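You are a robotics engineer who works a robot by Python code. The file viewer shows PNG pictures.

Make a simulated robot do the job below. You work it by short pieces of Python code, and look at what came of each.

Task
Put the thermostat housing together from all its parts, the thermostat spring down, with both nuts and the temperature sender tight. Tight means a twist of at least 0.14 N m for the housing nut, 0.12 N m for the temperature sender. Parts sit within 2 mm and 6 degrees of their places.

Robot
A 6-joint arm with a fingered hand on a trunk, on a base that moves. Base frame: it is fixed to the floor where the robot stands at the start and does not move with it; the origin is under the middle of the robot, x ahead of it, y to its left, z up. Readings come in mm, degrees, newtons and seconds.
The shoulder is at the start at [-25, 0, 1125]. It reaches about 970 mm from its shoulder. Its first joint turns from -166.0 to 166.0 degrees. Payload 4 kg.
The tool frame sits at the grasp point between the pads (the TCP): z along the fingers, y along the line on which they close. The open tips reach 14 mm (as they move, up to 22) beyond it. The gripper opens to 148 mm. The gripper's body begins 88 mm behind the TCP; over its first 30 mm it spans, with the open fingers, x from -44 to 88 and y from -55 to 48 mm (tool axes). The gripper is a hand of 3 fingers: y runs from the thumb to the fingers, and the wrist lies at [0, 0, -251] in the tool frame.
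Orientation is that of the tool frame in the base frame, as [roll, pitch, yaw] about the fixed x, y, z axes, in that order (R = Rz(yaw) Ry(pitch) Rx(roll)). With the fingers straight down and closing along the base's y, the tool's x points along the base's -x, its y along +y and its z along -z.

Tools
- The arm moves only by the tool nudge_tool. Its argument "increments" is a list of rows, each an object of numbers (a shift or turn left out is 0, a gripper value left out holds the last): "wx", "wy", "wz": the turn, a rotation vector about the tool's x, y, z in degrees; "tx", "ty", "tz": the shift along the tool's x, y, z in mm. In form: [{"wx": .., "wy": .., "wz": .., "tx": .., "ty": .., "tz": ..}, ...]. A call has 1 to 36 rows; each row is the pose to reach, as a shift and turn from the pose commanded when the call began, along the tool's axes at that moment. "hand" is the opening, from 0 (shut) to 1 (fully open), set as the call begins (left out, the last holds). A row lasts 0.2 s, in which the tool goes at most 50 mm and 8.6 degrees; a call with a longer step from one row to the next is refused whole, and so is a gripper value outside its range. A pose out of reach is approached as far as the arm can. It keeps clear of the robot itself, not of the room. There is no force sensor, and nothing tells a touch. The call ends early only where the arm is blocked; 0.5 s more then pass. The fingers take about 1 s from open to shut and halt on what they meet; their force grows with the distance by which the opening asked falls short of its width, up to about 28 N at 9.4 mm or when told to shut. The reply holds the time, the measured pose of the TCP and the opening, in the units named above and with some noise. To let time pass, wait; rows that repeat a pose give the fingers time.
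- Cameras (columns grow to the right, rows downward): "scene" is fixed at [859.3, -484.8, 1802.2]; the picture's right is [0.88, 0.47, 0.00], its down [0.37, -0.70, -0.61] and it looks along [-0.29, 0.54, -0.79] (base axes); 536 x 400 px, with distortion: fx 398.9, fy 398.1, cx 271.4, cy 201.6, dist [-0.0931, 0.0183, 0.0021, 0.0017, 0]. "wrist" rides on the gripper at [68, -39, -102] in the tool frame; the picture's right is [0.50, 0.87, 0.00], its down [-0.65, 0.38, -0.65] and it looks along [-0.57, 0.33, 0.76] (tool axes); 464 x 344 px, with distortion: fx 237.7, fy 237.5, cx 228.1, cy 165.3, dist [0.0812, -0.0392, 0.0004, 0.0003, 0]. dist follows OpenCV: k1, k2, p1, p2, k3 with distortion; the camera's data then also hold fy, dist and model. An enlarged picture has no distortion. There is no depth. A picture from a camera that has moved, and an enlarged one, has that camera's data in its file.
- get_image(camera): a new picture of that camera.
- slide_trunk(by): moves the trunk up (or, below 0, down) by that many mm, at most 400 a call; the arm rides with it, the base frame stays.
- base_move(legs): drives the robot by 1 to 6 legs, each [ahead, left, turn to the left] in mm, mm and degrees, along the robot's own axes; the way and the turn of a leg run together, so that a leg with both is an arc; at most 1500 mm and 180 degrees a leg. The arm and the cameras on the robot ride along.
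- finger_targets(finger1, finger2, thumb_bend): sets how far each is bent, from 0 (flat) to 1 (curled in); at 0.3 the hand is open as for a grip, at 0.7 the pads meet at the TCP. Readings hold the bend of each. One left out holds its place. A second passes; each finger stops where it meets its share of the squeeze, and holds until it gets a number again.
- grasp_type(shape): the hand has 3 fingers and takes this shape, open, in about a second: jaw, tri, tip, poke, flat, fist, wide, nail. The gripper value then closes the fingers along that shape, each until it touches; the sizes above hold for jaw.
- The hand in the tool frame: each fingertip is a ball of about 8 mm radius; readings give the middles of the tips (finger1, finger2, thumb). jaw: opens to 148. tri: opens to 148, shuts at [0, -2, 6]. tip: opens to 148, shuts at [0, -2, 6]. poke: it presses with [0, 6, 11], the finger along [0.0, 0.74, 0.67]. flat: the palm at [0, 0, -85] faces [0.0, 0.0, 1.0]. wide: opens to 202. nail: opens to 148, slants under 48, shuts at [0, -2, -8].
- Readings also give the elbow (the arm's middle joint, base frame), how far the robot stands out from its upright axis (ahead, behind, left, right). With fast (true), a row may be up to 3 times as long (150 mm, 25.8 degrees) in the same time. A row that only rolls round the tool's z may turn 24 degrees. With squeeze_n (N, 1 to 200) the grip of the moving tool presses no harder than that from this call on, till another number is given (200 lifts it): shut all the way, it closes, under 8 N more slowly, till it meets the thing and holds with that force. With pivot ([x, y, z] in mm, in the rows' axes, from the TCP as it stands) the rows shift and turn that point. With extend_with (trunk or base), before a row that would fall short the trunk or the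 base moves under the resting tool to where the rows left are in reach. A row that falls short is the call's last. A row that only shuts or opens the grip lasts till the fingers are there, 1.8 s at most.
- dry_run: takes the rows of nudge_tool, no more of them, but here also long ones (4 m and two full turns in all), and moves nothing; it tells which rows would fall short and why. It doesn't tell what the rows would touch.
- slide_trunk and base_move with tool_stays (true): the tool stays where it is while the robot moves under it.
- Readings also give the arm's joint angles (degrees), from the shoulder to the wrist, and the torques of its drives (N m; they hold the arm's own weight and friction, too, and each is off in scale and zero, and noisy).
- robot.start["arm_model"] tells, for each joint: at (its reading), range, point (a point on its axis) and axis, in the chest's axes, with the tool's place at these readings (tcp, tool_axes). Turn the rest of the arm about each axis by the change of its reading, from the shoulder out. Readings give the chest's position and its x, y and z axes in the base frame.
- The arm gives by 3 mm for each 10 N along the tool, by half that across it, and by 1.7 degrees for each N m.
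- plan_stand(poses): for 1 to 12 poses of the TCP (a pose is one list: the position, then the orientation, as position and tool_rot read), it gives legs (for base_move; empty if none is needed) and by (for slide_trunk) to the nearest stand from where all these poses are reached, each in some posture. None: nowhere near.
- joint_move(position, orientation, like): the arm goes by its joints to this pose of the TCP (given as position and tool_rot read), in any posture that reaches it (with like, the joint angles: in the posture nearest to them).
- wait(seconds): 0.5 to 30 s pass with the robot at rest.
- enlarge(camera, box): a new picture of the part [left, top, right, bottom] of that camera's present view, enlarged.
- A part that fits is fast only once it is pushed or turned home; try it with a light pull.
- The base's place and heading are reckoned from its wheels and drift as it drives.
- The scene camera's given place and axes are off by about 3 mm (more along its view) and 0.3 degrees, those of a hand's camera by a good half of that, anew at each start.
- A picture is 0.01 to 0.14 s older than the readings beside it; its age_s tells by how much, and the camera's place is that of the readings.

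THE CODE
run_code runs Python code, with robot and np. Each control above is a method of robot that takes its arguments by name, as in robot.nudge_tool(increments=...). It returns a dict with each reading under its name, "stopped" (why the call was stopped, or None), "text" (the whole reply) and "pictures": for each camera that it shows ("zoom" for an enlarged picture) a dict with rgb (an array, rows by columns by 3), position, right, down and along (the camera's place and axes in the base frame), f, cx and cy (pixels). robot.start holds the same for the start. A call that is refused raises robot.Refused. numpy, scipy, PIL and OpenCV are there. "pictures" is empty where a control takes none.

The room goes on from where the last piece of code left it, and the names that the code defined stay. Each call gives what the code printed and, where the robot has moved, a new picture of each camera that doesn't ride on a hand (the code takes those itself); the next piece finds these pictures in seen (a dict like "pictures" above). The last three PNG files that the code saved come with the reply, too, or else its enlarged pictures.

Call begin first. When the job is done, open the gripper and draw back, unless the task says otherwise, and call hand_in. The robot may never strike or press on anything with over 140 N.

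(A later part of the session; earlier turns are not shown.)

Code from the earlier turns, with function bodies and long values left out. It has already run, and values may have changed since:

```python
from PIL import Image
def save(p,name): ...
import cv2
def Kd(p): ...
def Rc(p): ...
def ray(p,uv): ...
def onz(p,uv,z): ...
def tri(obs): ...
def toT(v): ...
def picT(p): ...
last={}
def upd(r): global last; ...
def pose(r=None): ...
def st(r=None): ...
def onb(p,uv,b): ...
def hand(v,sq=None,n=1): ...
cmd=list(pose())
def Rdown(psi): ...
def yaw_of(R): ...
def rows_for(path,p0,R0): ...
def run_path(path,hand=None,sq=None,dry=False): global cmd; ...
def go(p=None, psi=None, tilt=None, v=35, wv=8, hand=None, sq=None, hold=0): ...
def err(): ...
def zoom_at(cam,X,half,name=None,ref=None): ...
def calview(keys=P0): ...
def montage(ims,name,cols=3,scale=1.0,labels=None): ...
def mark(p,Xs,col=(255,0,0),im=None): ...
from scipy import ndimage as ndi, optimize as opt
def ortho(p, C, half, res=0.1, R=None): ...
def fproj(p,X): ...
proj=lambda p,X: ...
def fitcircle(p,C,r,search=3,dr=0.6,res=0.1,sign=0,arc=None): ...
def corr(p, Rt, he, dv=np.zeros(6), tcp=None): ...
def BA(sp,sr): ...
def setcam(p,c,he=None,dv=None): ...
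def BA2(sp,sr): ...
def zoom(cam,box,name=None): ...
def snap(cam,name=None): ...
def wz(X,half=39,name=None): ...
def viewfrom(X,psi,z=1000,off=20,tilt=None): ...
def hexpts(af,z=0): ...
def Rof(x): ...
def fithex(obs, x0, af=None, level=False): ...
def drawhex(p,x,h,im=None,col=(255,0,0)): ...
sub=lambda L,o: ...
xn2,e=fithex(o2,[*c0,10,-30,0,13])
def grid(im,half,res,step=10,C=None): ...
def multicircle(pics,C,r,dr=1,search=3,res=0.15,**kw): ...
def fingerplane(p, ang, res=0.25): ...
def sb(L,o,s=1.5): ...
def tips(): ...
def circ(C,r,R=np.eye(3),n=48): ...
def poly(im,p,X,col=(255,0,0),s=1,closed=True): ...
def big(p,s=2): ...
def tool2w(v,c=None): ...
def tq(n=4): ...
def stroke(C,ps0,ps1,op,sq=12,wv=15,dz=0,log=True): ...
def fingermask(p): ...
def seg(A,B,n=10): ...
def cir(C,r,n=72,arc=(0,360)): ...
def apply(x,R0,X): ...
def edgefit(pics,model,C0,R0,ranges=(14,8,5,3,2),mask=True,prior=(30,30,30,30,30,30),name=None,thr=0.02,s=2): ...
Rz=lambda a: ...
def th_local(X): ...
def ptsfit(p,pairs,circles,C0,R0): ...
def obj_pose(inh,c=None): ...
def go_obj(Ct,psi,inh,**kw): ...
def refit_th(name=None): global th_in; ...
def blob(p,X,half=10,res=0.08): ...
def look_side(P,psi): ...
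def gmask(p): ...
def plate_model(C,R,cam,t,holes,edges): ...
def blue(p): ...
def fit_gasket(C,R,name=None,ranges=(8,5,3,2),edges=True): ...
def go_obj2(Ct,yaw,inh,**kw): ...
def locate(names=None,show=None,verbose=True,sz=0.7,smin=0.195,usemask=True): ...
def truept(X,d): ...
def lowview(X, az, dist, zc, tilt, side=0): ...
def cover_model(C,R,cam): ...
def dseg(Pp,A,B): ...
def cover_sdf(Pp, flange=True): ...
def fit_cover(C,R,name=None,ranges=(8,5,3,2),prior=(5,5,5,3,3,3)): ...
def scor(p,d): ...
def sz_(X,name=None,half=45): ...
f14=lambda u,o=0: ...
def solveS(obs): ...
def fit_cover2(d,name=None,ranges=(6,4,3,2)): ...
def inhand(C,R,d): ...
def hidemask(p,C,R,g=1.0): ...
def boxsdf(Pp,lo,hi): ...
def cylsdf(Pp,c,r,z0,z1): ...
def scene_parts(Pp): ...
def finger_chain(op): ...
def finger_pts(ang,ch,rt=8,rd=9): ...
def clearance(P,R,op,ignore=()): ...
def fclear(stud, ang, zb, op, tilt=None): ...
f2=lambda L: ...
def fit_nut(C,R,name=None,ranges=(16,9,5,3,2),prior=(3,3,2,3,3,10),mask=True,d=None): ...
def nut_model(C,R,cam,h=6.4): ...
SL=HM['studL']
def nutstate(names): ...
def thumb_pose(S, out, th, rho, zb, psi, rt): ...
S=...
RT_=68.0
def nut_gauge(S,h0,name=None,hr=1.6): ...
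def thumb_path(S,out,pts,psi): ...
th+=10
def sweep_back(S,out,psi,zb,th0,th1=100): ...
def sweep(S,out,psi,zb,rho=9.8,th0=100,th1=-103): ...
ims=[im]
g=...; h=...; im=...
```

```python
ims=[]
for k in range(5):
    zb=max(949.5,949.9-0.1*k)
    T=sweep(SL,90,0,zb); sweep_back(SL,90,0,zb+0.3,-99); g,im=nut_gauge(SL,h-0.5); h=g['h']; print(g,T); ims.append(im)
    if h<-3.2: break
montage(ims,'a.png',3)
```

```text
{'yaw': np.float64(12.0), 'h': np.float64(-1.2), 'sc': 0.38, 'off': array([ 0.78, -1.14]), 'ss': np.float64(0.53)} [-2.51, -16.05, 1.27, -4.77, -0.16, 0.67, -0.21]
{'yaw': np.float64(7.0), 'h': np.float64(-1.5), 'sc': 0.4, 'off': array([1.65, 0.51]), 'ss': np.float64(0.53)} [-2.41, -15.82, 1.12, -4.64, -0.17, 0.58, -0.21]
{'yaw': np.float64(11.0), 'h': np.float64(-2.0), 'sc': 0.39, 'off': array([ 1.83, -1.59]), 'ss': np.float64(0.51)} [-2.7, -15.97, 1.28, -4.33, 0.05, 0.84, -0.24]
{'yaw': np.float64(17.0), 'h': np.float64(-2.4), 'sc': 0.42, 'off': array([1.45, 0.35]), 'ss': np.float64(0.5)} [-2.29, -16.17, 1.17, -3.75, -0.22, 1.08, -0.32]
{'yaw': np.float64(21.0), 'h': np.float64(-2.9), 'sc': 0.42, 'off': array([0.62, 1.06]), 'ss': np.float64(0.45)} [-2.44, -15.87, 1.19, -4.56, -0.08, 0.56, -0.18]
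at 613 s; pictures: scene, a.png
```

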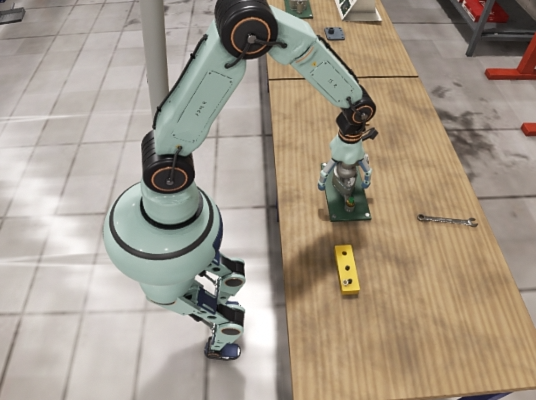

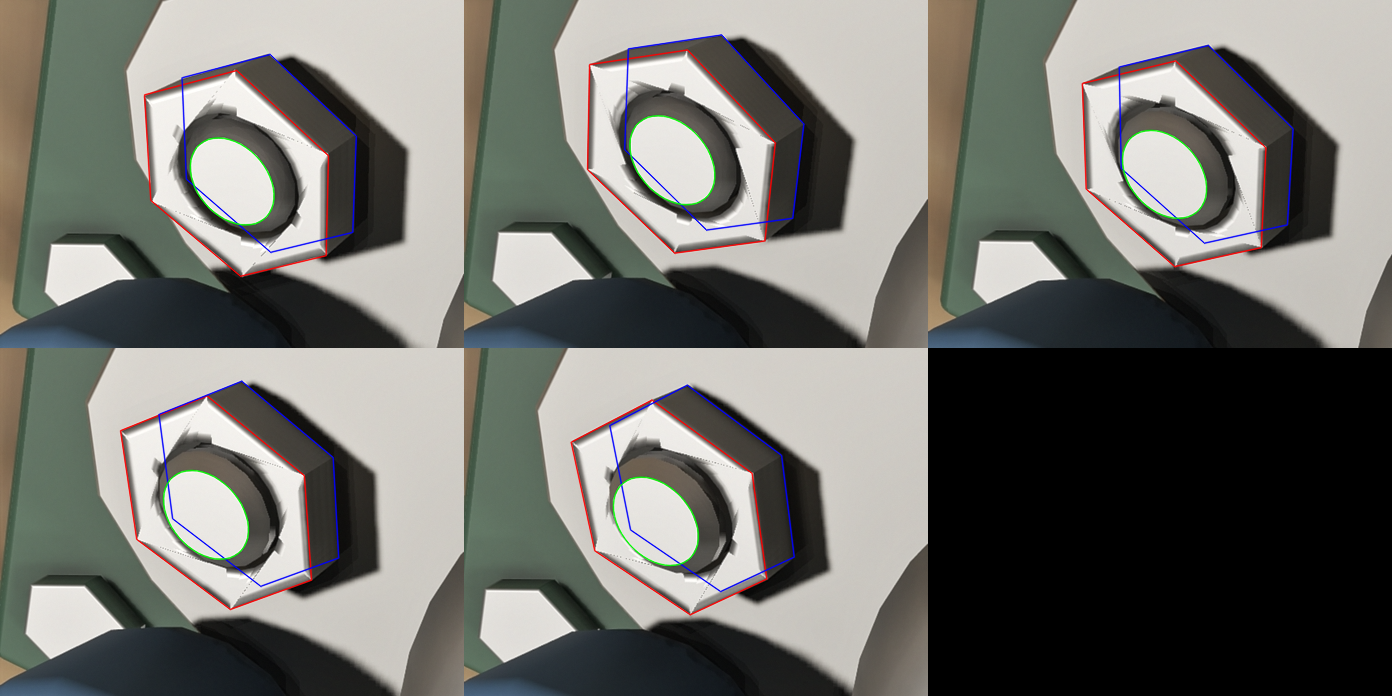

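```python
go(cmd[0]+[0,0,30],v=10); go([cmd[0][0],cmd[0][1],1065],v=20)
go([690,-300,1065],113); go([684,-429.5,1000]); hand(27/148,n=3); upd(robot.wait(seconds=0.7)); print(last['opening'])
go([684,-429.5,940],v=15,hold=1)
C2n,R2n=fit_nut(xn2[:3]+[0,0,1],Rof(xn2),'a.png',prior=(3,3,1.5,6,6,10))
p=wz([690,-428,908],39); Image.fromarray(big(p)).save('b.png')
Y,rr,s_,v=fitcircle(p,[695.4,-425.2,911],5.4,2.5,0.5,0.08); print(Y,rr,s_)
```

```text
27.7
nut [ 681.8  -429.52  914.06] n [-0.58 -0.3   0.76] tilt 40.4 yaw 5.4 (132, 0.04)
[ 696.53 -425.63  911.  ] 5.604835123433513 0.28151622275608956
at 625 s; pictures: scene, a.png, b.png
```

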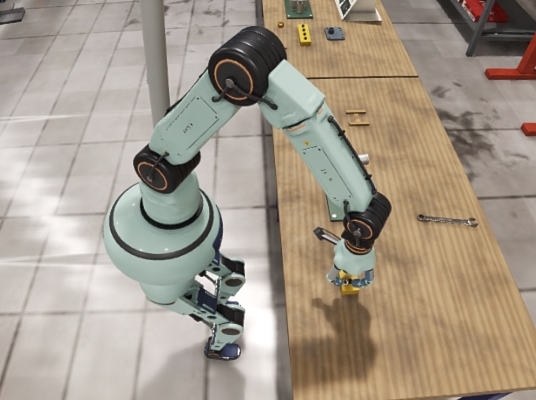

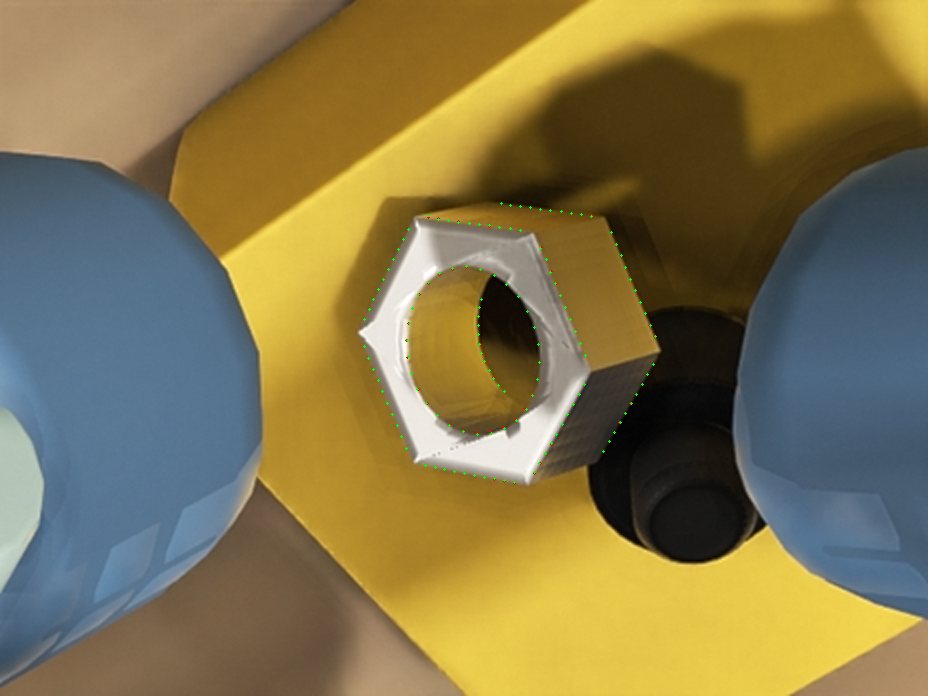

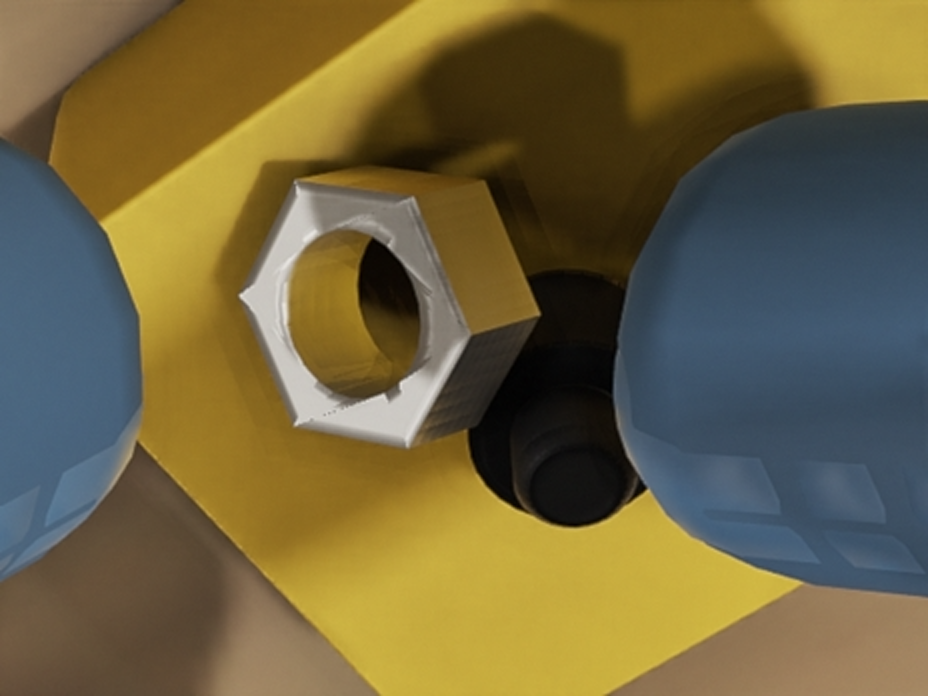

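```python
go(cmd[0]+[0,0,40],v=15); hand(120/148,n=4); upd(robot.wait(seconds=0.7)); print(last['fingertips'])
def thumb_at(B,psi,**kw):
    return go(np.array(B,float)-Rdown(psi)@np.array([0,-RT_,6.]),psi,**kw)
thumb_at([681,-449,975],180); thumb_at([681,-449,925],180,v=12,hold=1); T0=tq(2)[0]; print(T0)
thumb_at([681,-449,913],180,v=4,hold=1); print(tq(2)[0])
C2n,R2n=fit_nut(C2n,R2n,prior=(3,3,1.5,3,3,5)); p=wz([686,-428,908],60); Image.fromarray(big(p)).save('a.png'); s=zoom_at('scene',[692,-424,908],45,'b.png')
```

```text
[[57.8, 33.5, 6.1], [-59.2, 33.2, 5.8], [0.9, -66.6, 6.6]]
[ -0.41 -15.96   1.33  -5.21  -0.18   0.04  -0.08]
[ -0.29 -16.12   1.29  -5.03  -0.19   0.03  -0.05]
nut [ 682.5  -428.74  913.31] n [-0.58 -0.31  0.76] tilt 40.8 yaw 5.7 (132, 0.22)
at 635 s; pictures: scene, a.png, b.png
```

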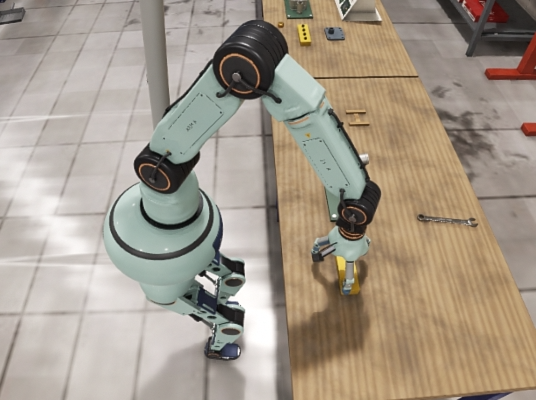

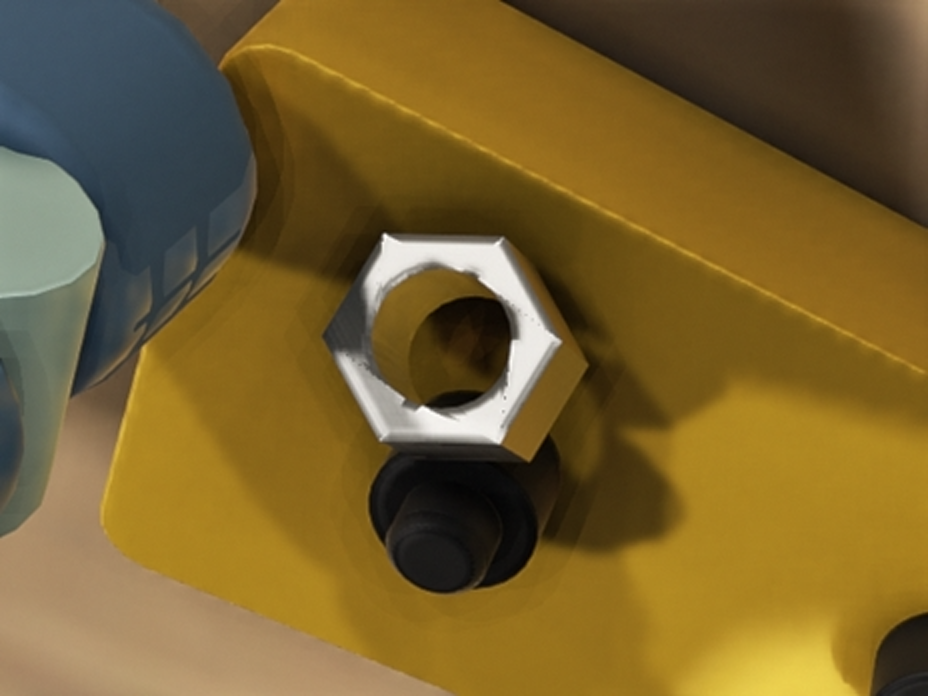

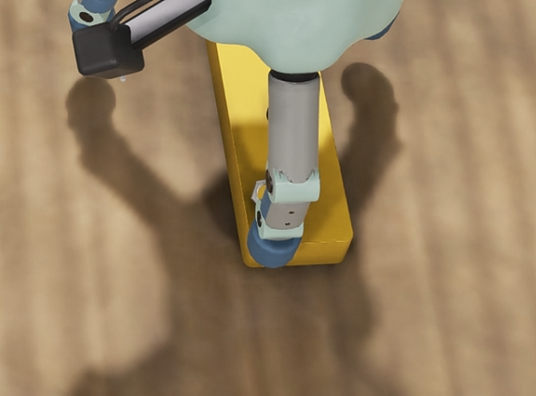

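```python
for uv in [(500,160),(900,360),(110,500),(140,360)]: print(onz(p,f2([uv])[0],904.2))
ims=[]
for b_ in (-441,-437,-434,-431):
    thumb_at([681.8,b_,912.6],180,v=1.5,hold=1); ims.append(wz([686,-424,908],60)); print(b_,last['joint torques'])
montage(ims,'a.png',2,1.4)
```

```text
[ 674.33 -429.94  904.2 ]
[ 674.23 -401.85  904.2 ]
[ 712.88 -446.38  904.2 ]
[ 700.27 -446.82  904.2 ]
-441 [-0.37, -16.49, 1.41, -4.72, -0.16, -0.04, -0.04]
-437 [-0.83, -16.13, 1.18, -4.82, -0.26, 0.03, -0.02]
-434 [-0.37, -16.34, 1.24, -5.27, -0.17, 0.07, -0.06]
-431 [-0.42, -16.19, 1.24, -4.86, -0.2, 0.0, -0.06]
at 639 s; pictures: scene, a.png
```

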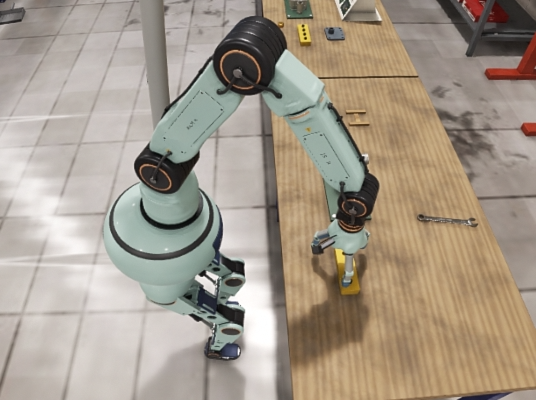

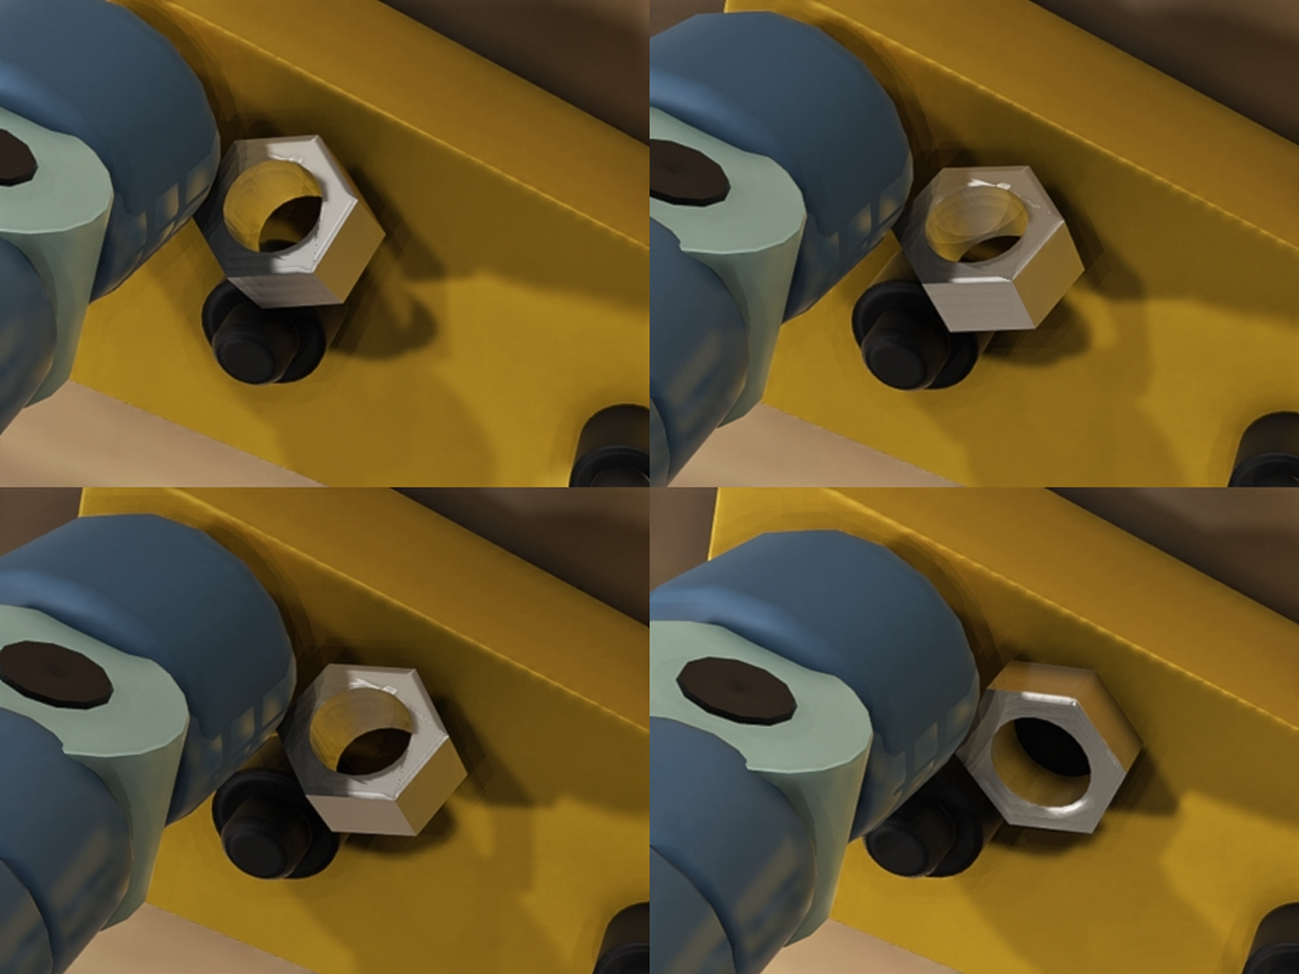

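```python
thumb_at([680.5,-436,913],180,v=2,hold=1)
p=wz([686,-418,908],45); Image.fromarray(big(p)).save('b.png')
c0=onz(ims[3],(np.array([1042-650,762-487])+.5)/1.4-.5,910.6); print(c0)
Cn,Rn=fit_nut(c0,Rz(3),'a.png',prior=(3,3,1.5,6,6,15))
```

```text
[ 684.14 -417.28  910.6 ]
nut [ 684.35 -417.28  910.63] n [-0.02 -0.01  1.  ] tilt 1.3 yaw 52.7 (132, 0.18)
at 640 s; pictures: scene, b.png, a.png
```

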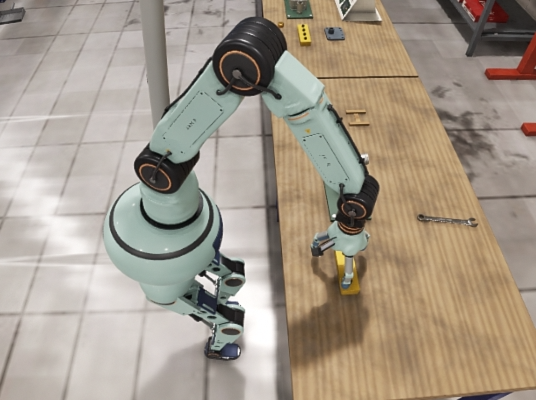

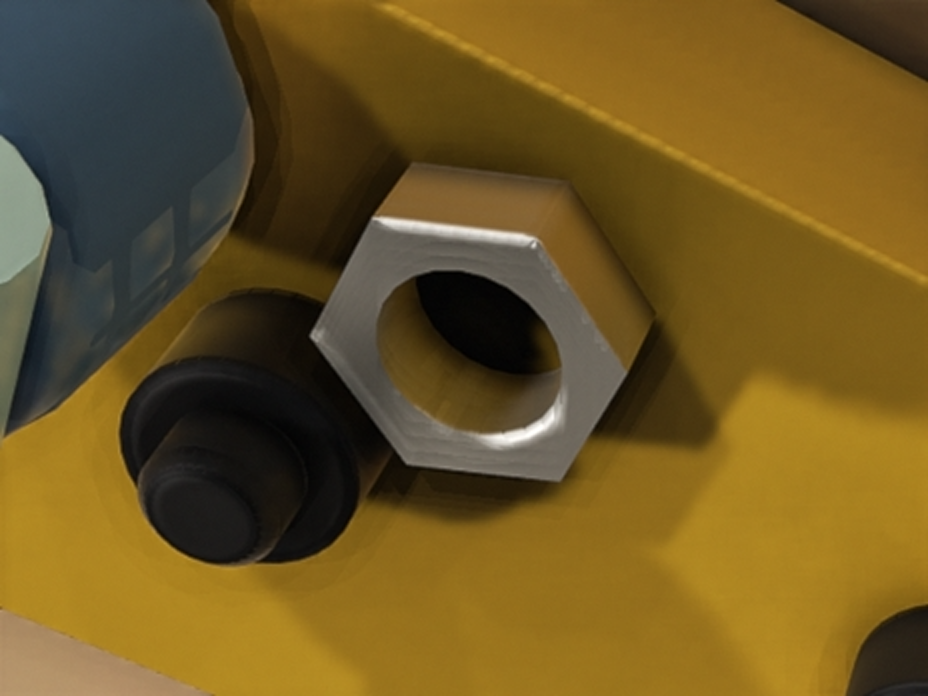

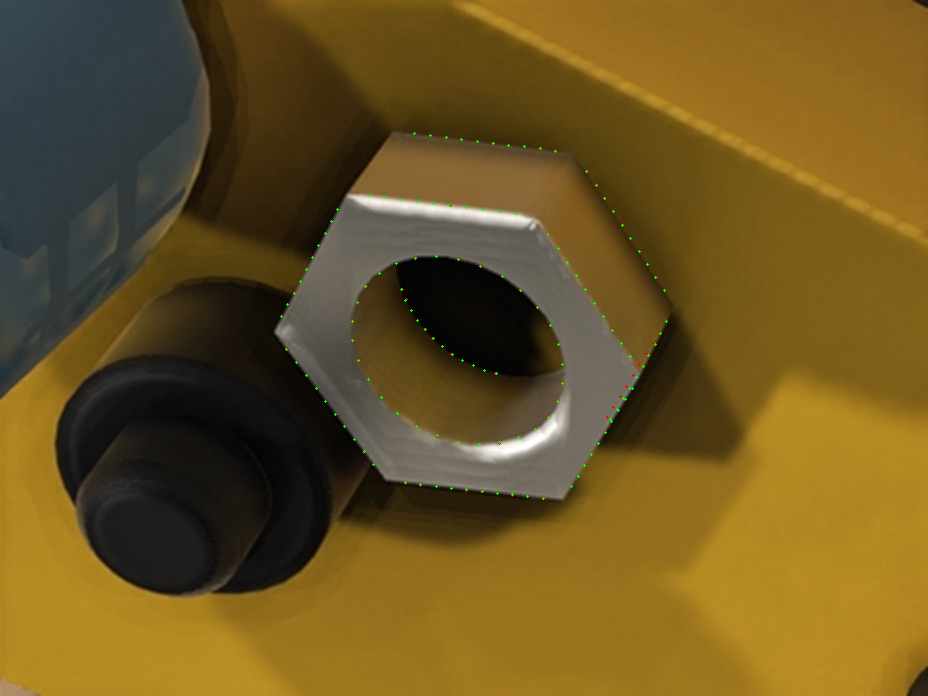

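```python
thumb_at([681.8,-431,912.6],180,v=2); thumb_at([681.8,-428,912.6],180,v=1,hold=1); thumb_at([680.5,-434,913],180,v=2,hold=1)
Cn,Rn=fit_nut(Cn+[0,3,0],Rn,prior=(3,3,1,1,1,15))
thumb_at([680.5,-436,960],180,v=12)
fl=(yaw_of(Rn)+30)%60; print('flat normal',fl)
ps=fl+150 if fl<45 else fl+90
go([Cn[0],Cn[1],965],ps); hand(40/148,n=2); hand(23/148,n=3); upd(robot.wait(seconds=0.7)); print(ps,last['opening'],tips())
go([Cn[0],Cn[1],932],v=8,hold=1)
Cn,Rn=fit_nut(Cn,Rn,'a.png',prior=(3,3,1,1,1,15))
p=wz(Cn,60); Image.fromarray(big(p)).save('b.png')
```

```text
nut [ 684.96 -414.18  911.09] n [-0.02 -0.01  1.  ] tilt 1.2 yaw 50.9 (122, 0.05)
flat normal 20.863187716290028
170.86318771629004 23.9 [18.27  5.5  20.1   5.4  20.9   5.5 ]
nut [ 686.51 -413.7   906.72] n [-0.01  0.    1.  ] tilt 0.6 yaw 50.5 (132, 0.4)
at 651 s; pictures: scene, a.png, b.png
```

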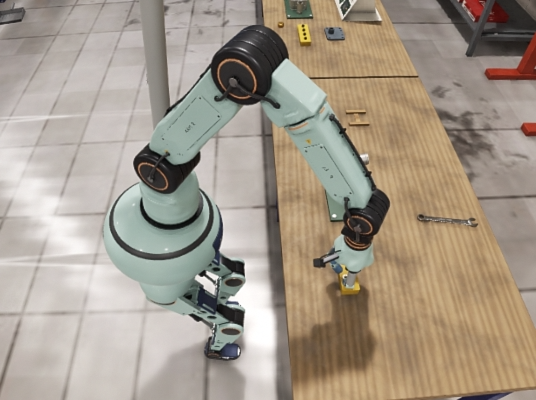

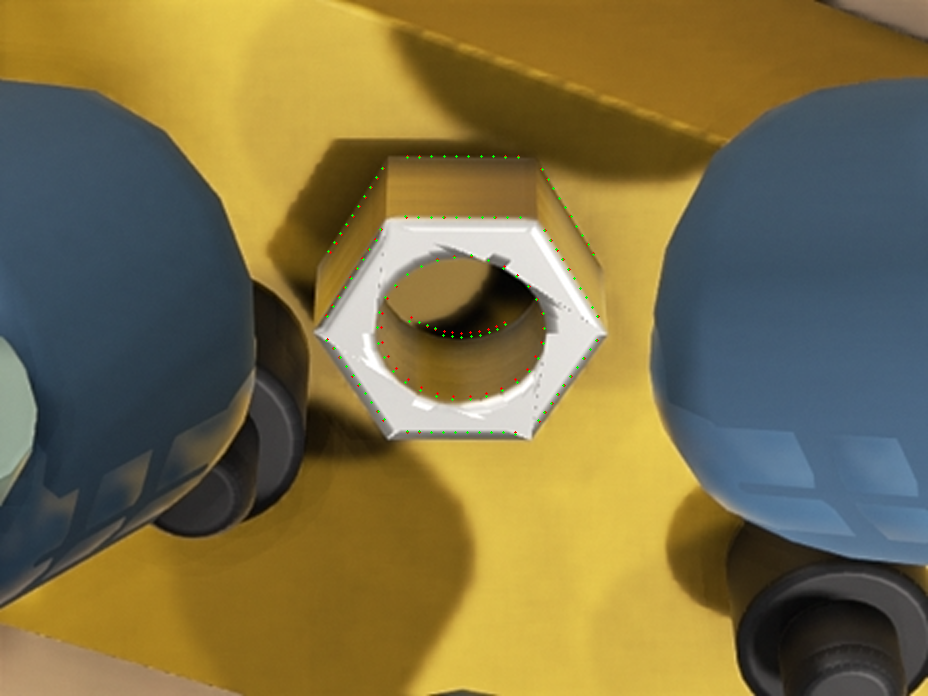

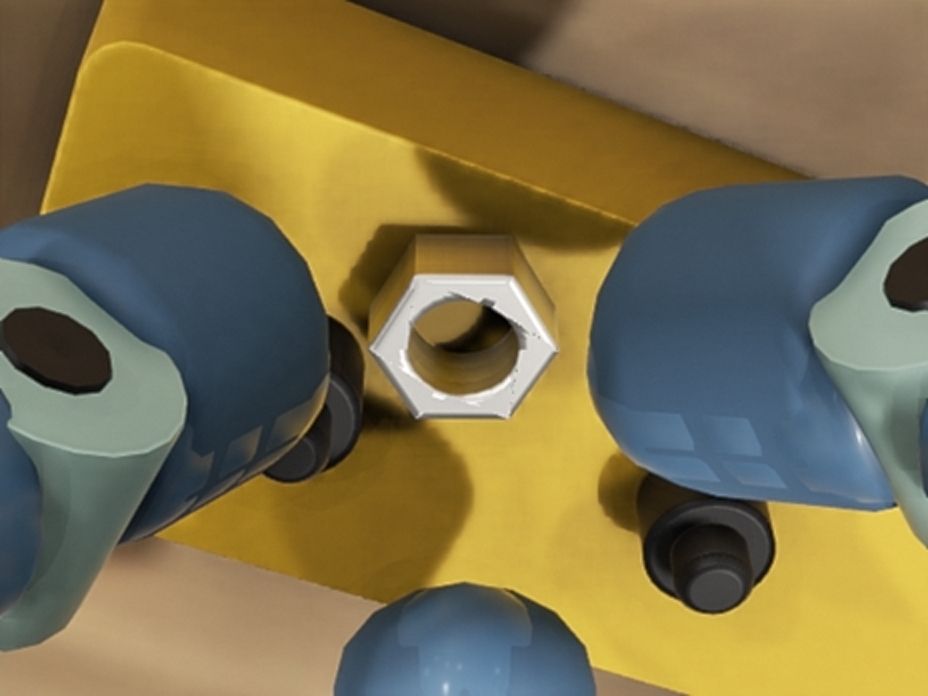

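```python
pp=wz(np.array([684.96,-414.18,911.09]),39)
xa,e=fithex([(pp,f2([(386,219),(536,219),(607,335),(532,440),(390,439),(315,333)]))],[685,-414,911,0,0,51,13],af=13.0,level=True); print(xa,e)
c0=onz(pp,proj(pp,xa[:3])[0],910.9); print(c0)
go([c0[0],c0[1],922],v=4,hold=1); T0=tq(2)[0]; print(T0)
for z in (919,918,917,916):
    go([c0[0],c0[1],z],v=2,hold=1); T=tq(2)[0]; print(z,T,tips())
    if T[1]>T0[1]+1.3: break
p=wz(c0,39); Image.fromarray(big(p)).save('a.png')
```

```text
[ 684.98 -414.34  909.89    0.     -0.     50.78   13.  ] 0.047390724356106466
[ 684.39 -414.56  910.9 ]
[ -0.27 -16.68   1.25  -5.28  -0.19   0.03  -0.06]
919 [ -0.2  -16.77   1.4   -5.28  -0.18   0.04  -0.07] [18.27  5.5  20.1   5.4  20.9   5.5 ]
918 [ -0.17 -16.93   1.11  -5.2   -0.21   0.03  -0.05] [18.27  5.5  20.1   5.4  20.9   5.5 ]
917 [ -0.28 -16.43   1.22  -4.92  -0.17   0.05  -0.07] [18.27  5.5  20.1   5.4  20.9   5.5 ]
916 [ -0.73 -14.38   1.29  -3.92   0.03   0.08  -0.1 ] [18.27  5.5  20.1   5.4  19.1   5.7 ]
at 659 s; pictures: scene, a.png
```

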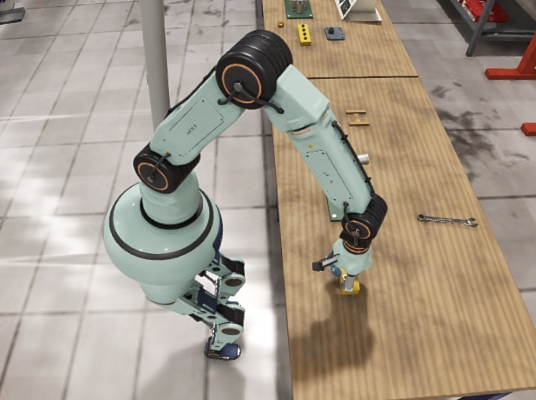

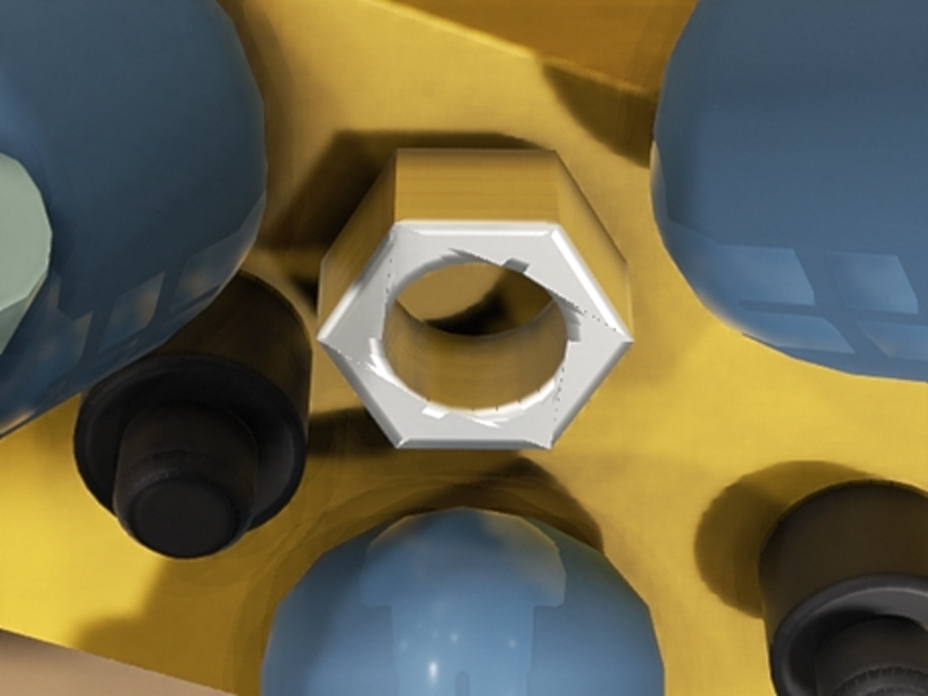

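```python
go(cmd[0]+[0,0.4,0.2],hold=1)
hand(0,sq=6,n=3); print(last['opening'],tips(),tq(1)[0]); a=wz(c0,39)
go(cmd[0]+[0,0,6],v=2,hold=1); print(last['opening'],tips(),tq(1)[0]); b=wz(cmd[0]+[0,0,-6],39)
montage([a,b],'a.png',2,1.6)
```

```text
9.5 [12.07  5.9  11.23  3.6  12.23  4.3 ] [ -0.23 -14.93   1.38  -4.59  -0.2   -0.02  -0.07]
8.7 [7.97 4.2  7.37 3.8  9.3  4.3 ] [ -0.29 -15.33   1.18  -4.51  -0.13  -0.07  -0.03]
at 664 s; pictures: scene, a.png
```

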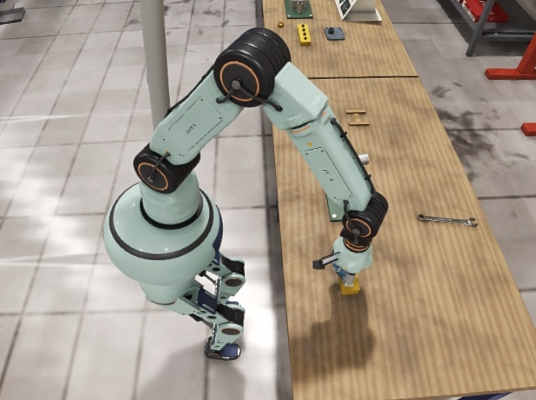

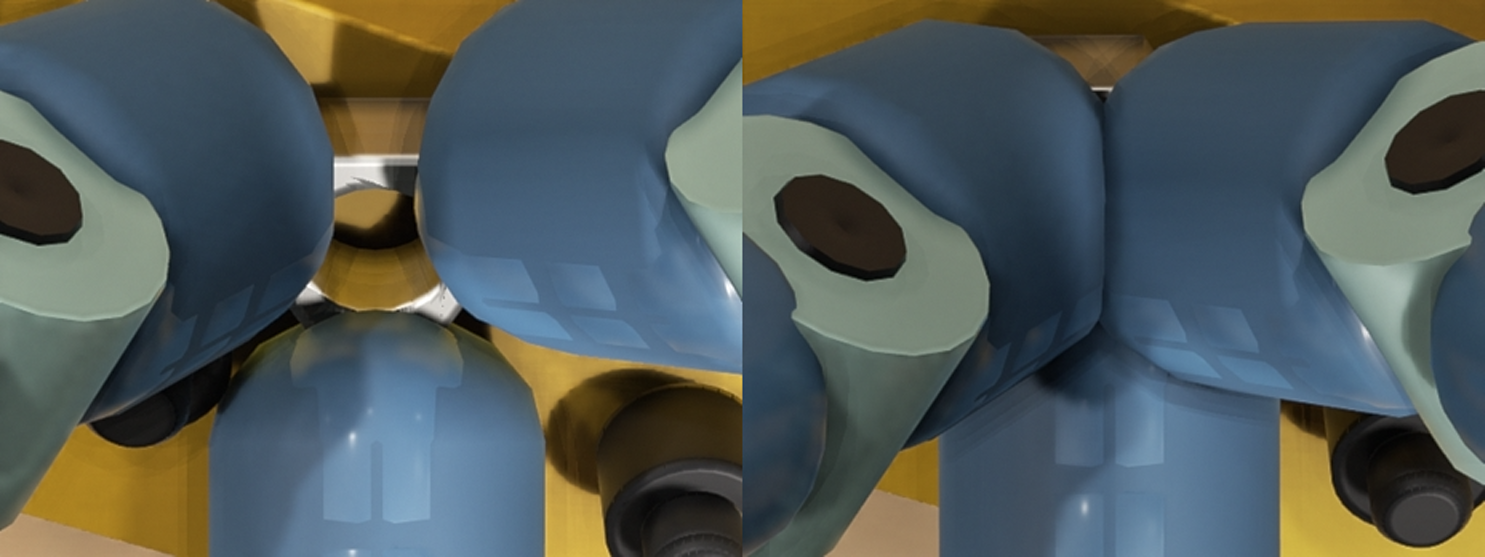

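```python
hand(24/148,n=2); go(cmd[0]+[0,0,30],v=8)
upd(robot.grasp_type(shape='nail')); hand(40/148,n=3); hand(24/148,n=3); upd(robot.wait(seconds=0.7)); print(last['opening'],tips())
go([c0[0],c0[1],924],v=6,hold=1)
pp=wz(c0,39); Image.fromarray(big(pp)).save('a.png')
```

```text
23.2 [18.64 -7.3  19.26 -8.3  20.   -8.7 ]
at 674 s; pictures: scene, a.png
```

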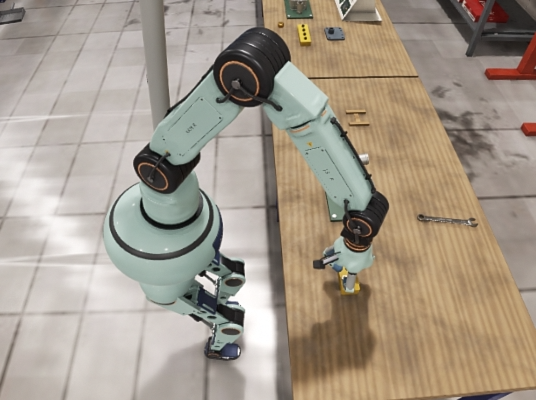

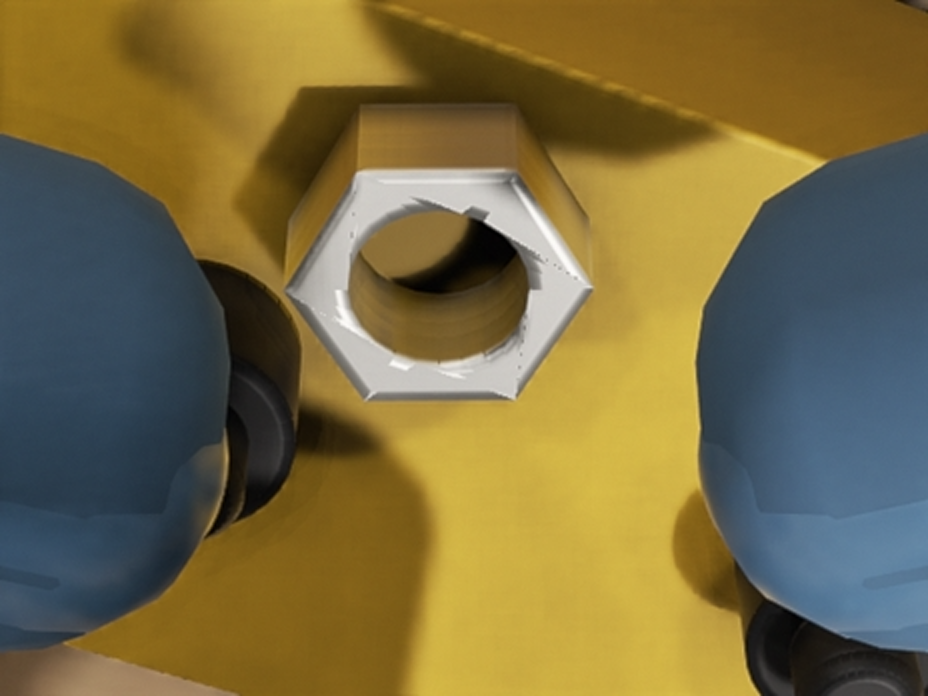

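```python
xa,e=fithex([(pp,f2([(357,170),(518,170),(593,289),(516,400),(366,401),(286,290)]))],[685,-414,911,0,0,51,13],af=13.0,level=True); print(xa,e)
c1=onz(pp,proj(pp,xa[:3])[0],910.2); print(c1)
for uv in [(500,50),(800,152)]: print(onz(pp,f2([uv])[0],903.8))
s=zoom_at('scene',[690,-420,908],45,'a.png'); snap('wrist','b.png')
```

```text
[ 682.33 -416.64  909.86    0.     -0.     51.3    13.  ] 0.04730232188286947
[ 682.12 -416.71  910.2 ]
[ 672.39 -417.33  903.8 ]
[ 672.29 -401.57  903.8 ]
at 674 s; pictures: a.png, b.png
```

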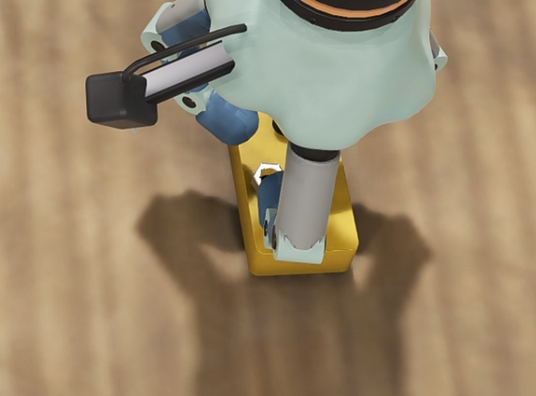

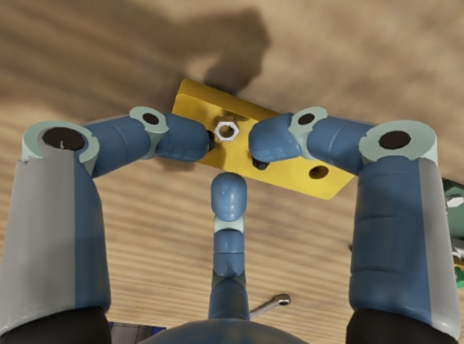

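```python
print(err(),last['robot x, y, heading'],last['chest position'])
s=zoom('scene',[325,262,375,300]); 
old=np.array(Image.open('b.png')) if False else None
now=snap('scene'); A=S['rgb'][235:305,320:375]; B=now['rgb'][235:305,320:375]
montage([cv2.resize(A,None,fx=8,fy=8,interpolation=cv2.INTER_CUBIC),cv2.resize(B,None,fx=8,fy=8,interpolation=cv2.INTER_CUBIC)],'a.png',2); save(s,'b.png')
```

```text
(array([-0.28,  1.75,  0.2 ]), array([0.13, 0.18, 0.44])) [356.8, -20.4, 29.0] [307.3, -46.5, 1128.2]
Traceback (most recent call last):
  File "code105", line 5, in <module>
    now=snap('scene'); A=S['rgb'][235:305,320:375]; B=now['rgb'][235:305,320:375]
                         ~^^^^^^^
IndexError: only integers, slices (`:`), ellipsis (`...`), numpy.newaxis (`None`) and integer or boolean arrays are valid indices
at 674 s; pictures: 1113_zoom.png
```

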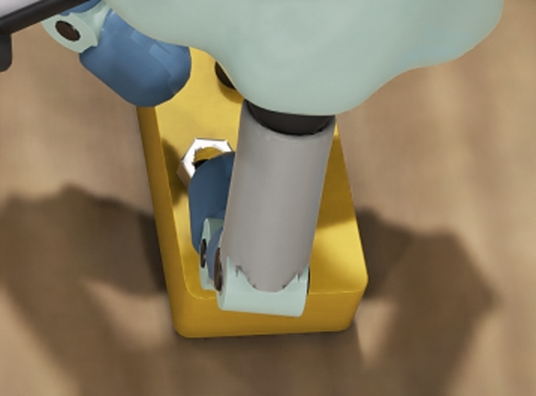

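```python
def nut_top(C,z,yaw0,name=None,search=3.0):
    # level nut: brute-force xy and yaw of the outer outline at a given top height
    p=wz(C,39); g=ndi.gaussian_filter(np.log(p['rgb'].astype(np.float32)+20),(1.2,1.2,0)); gy=np.gradient(g,axis=0); gx=np.gradient(g,axis=1); mk=fingermask(p)
    C=np.array([C[0],C[1],z]); best=(-1,)
    def sc(dx,dy,yaw):
        R=Rz(yaw); M=nut_model(C,R,p['position'])[:-12]; Pm=np.array([m[0] for m in M])@R.T+C; Tm=np.array([m[1] for m in M])@R.T
        q0=proj(p,Pm); t=proj(p,Pm+0.1*Tm)-q0; t/=np.linalg.norm(t,axis=1)[:,None]; ja=proj(p,Pm+[1,0,0])-q0; jb=proj(p,Pm+[0,1,0])-q0
        q=q0+dx[...,None,None]*ja+dy[...,None,None]*jb; co=[q[...,1],q[...,0]]
        v=sum((-ndi.map_coordinates(gx[...,c],co,order=1)*t[:,1]+ndi.map_coordinates(gy[...,c],co,order=1)*t[:,0])**2 for c in range(3))**0.25
        return (v*(1-ndi.map_coordinates(mk.astype(float),co,order=0))).mean(-1)
    gs=np.arange(-search,search+.01,0.12); DX,DY=np.meshgrid(gs,gs)
    for yaw in yaw0+np.arange(-6,6.1,1.5):
        s_=sc(DX,DY,yaw); i=np.unravel_index(s_.argmax(),s_.shape)
        if s_[i]>best[0]: best=(s_[i],DX[i],DY[i],yaw)
    X=C+[best[1],best[2],0]; im=drawhex(p,np.r_[X,0,0,best[3],13.0],6.4)
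    if name: Image.fromarray(im).save(name)
    print('nut',X,'yaw',best[3],'score',round(best[0],2),'rel tcp',(X-cmd[0])); return X,best[3]
hand(21/148,n=3); upd(robot.wait(seconds=0.5)); print(last['opening'],tips())
go([c1[0]+0.7,c1[1]+0.7,914],v=4,hold=1); X,yw=nut_top(c1,910.1,51)
go([X[0],X[1],907],v=3,hold=1); X,yw=nut_top(X,910.1,51,'a.png'); T0=tq(2)[0]; print(T0)
```

```text
20.3 [17.44 -8.3  18.09 -8.7  17.9  -7.7 ]
nut [ 684.04 -416.83  910.1 ] yaw 51.0 score 0.45 rel tcp [ 1.22 -0.82 -3.9 ]
nut [ 683.92 -416.59  910.1 ] yaw 52.5 score 0.43 rel tcp [-0.12  0.24  3.1 ]
[ -0.22 -16.98   1.24  -4.97  -0.2    0.03  -0.07]
at 678 s; pictures: scene, a.png
```

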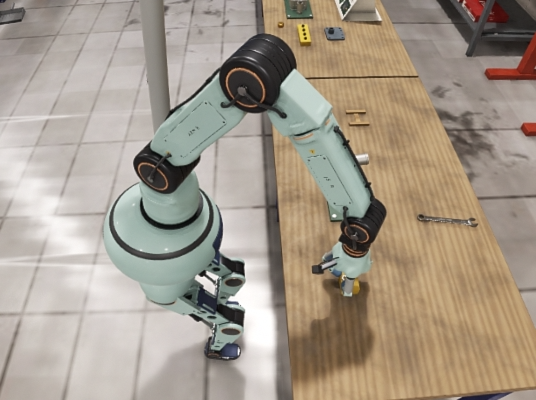

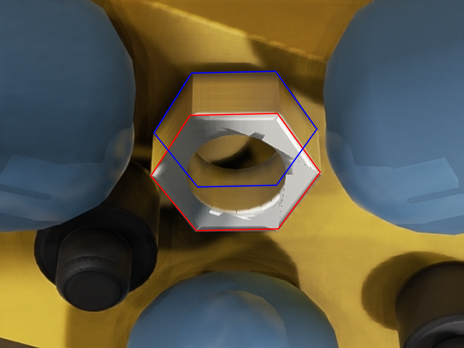

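```python
for z in (905,904,903.2,902.4,901.6):
    go([X[0],X[1],z],v=2,hold=1); T=tq(2)[0]; print(z,T,tips())
    if T[1]>T0[1]+0.8: break
a=wz(X,45)
hand(0,sq=5,n=3); print(last['opening'],tips(),tq(1)[0]); b=wz(X,45)
go(cmd[0]+[0,0,8],v=8,hold=1); print(last['opening'],tips(),tq(1)[0]); c=wz(cmd[0]+[0,0,4],45)
montage([a,b,c],'a.png',3,1.2)
```

```text
905 [ -0.14 -17.25   1.29  -4.9   -0.2    0.08  -0.07] [17.44 -8.3  18.09 -8.7  17.9  -7.7 ]
904 [ -0.01 -17.13   1.31  -5.26  -0.17   0.04  -0.09] [17.44 -8.3  18.09 -8.7  17.9  -7.7 ]
903.2 [ -0.09 -16.94   1.25  -5.13  -0.17   0.05  -0.08] [17.44 -8.3  18.09 -8.7  17.9  -7.7 ]
902.4 [ -0.28 -17.04   1.29  -5.04  -0.2    0.03  -0.06] [17.44 -8.3  18.09 -8.7  17.9  -7.7 ]
901.6 [ -0.18 -16.55   1.05  -4.66  -0.18   0.01  -0.1 ] [17.44 -8.3  18.09 -8.7  19.7  -8.  ]
10.6 [11.82 -8.7  12.44 -9.8  13.2  -8.6 ] [ -0.21 -17.11   1.18  -5.07  -0.24   0.05  -0.04]
11.1 [11.03 -8.5  12.44 -9.8  13.2  -8.6 ] [ -0.11 -16.95   1.13  -5.04  -0.18   0.    -0.04]
at 689 s; pictures: scene, a.png
```

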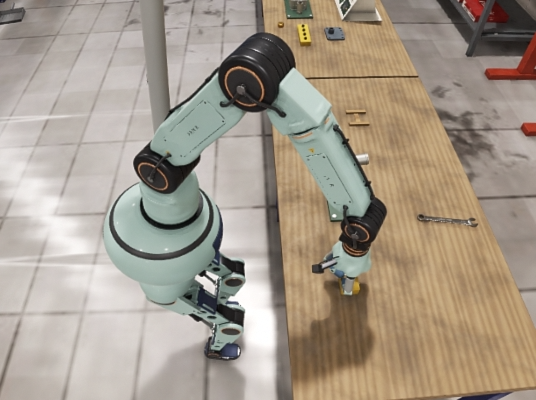

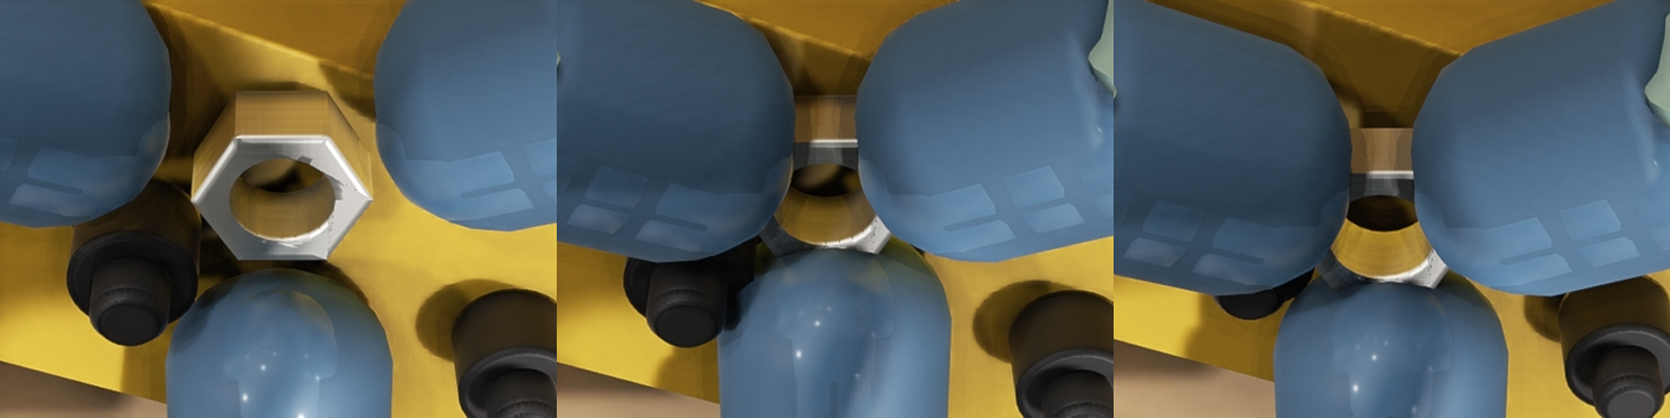

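```python
go(cmd[0]+[0,0,32],v=8); go([696.2,-388,942],v=8); go([696.2,-388,936],v=3,hold=1)
p=wz([696.2,-388,925],55); Image.fromarray(big(p)).save('a.png')
Y,rr,s_,v=fitcircle(p,[696.2,-388,911.3],5.4,3,0.4,0.08); print(Y,rr,s_); Image.fromarray(v).save('b.png')
Xn,yw=nut_top(cmd[0]+[0,0,7.5],cmd[0][2]+7.5,51,'c.png')
```

```text
[ 695.6  -387.86  911.3 ] 5.594650677122903 0.4472127433659879
nut [ 696.32 -388.84  943.5 ] yaw 48.0 score 0.15 rel tcp [ 0.12 -0.84  7.5 ]
at 692 s; pictures: scene, a.png, b.png, c.png
```

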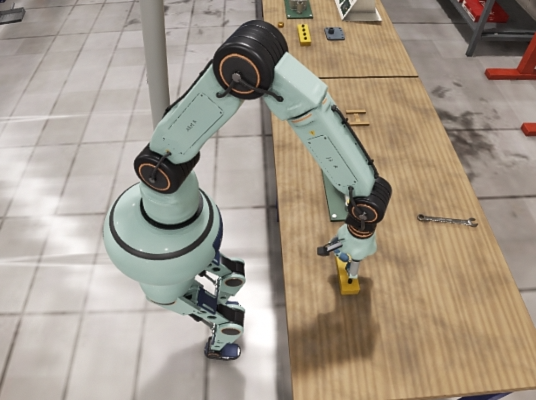

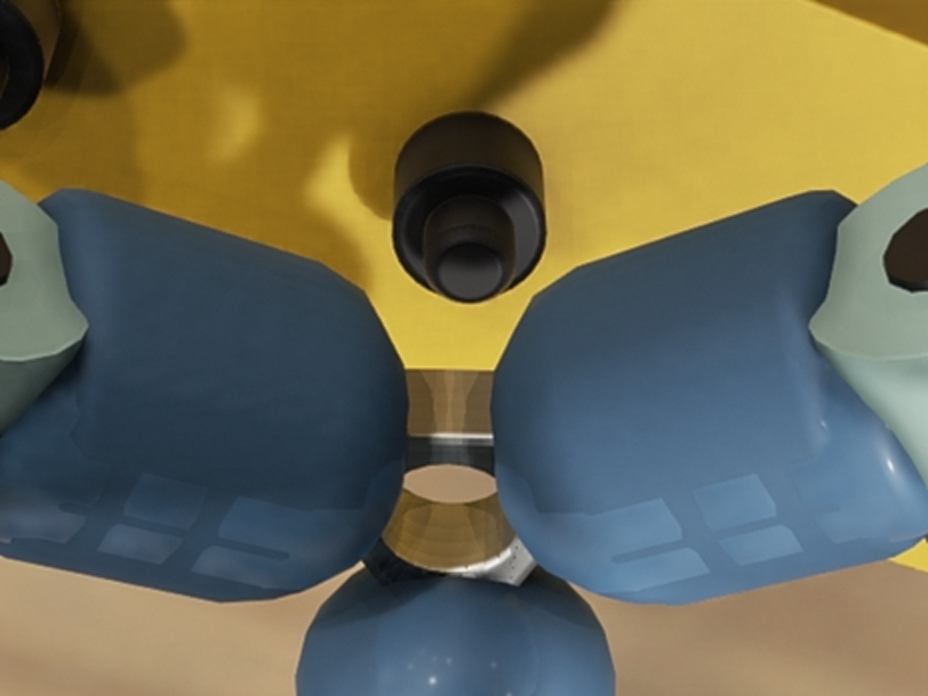

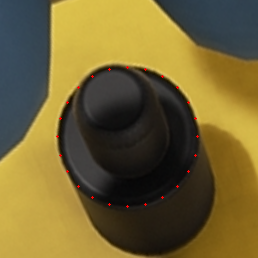

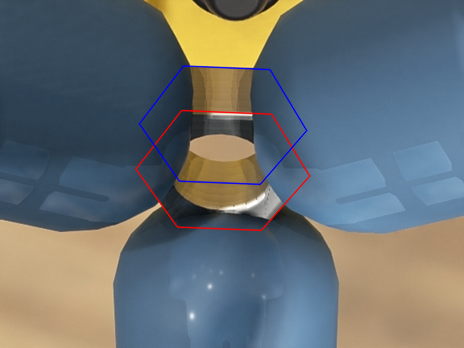

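```python
PG=np.array([695.6,-387.0,0]); ims=[]
go(PG+[0,0,926],v=4,hold=1); T0=tq(2)[0]
p=wz([695.6,-388,916],39); Y,rr,s_,v=fitcircle(p,[695.6,-387.9,911.3],5.55,2.5,0.15,0.08); print(Y,rr,s_); ims.append(p)
for z in (918,915,912.5,910.8):
    go(PG+[0,0,z],v=2,hold=1); T=tq(1)[0]; print(z,T,last['opening']); ims.append(wz(cmd[0]+[0,0,4],39))
    if T[1]>T0[1]+1.0: break
montage(ims,'a.png',3)
```

```text
[ 692.07 -389.63  911.3 ] 5.327222562821227 0.3161464590468617
918 [ -0.12 -16.84   1.25  -5.42  -0.2    0.05  -0.09] 0.0
915 [ -0.55 -15.58   1.31  -4.54  -0.17   0.01  -0.07] 0.0
at 698 s; pictures: scene, a.png
```

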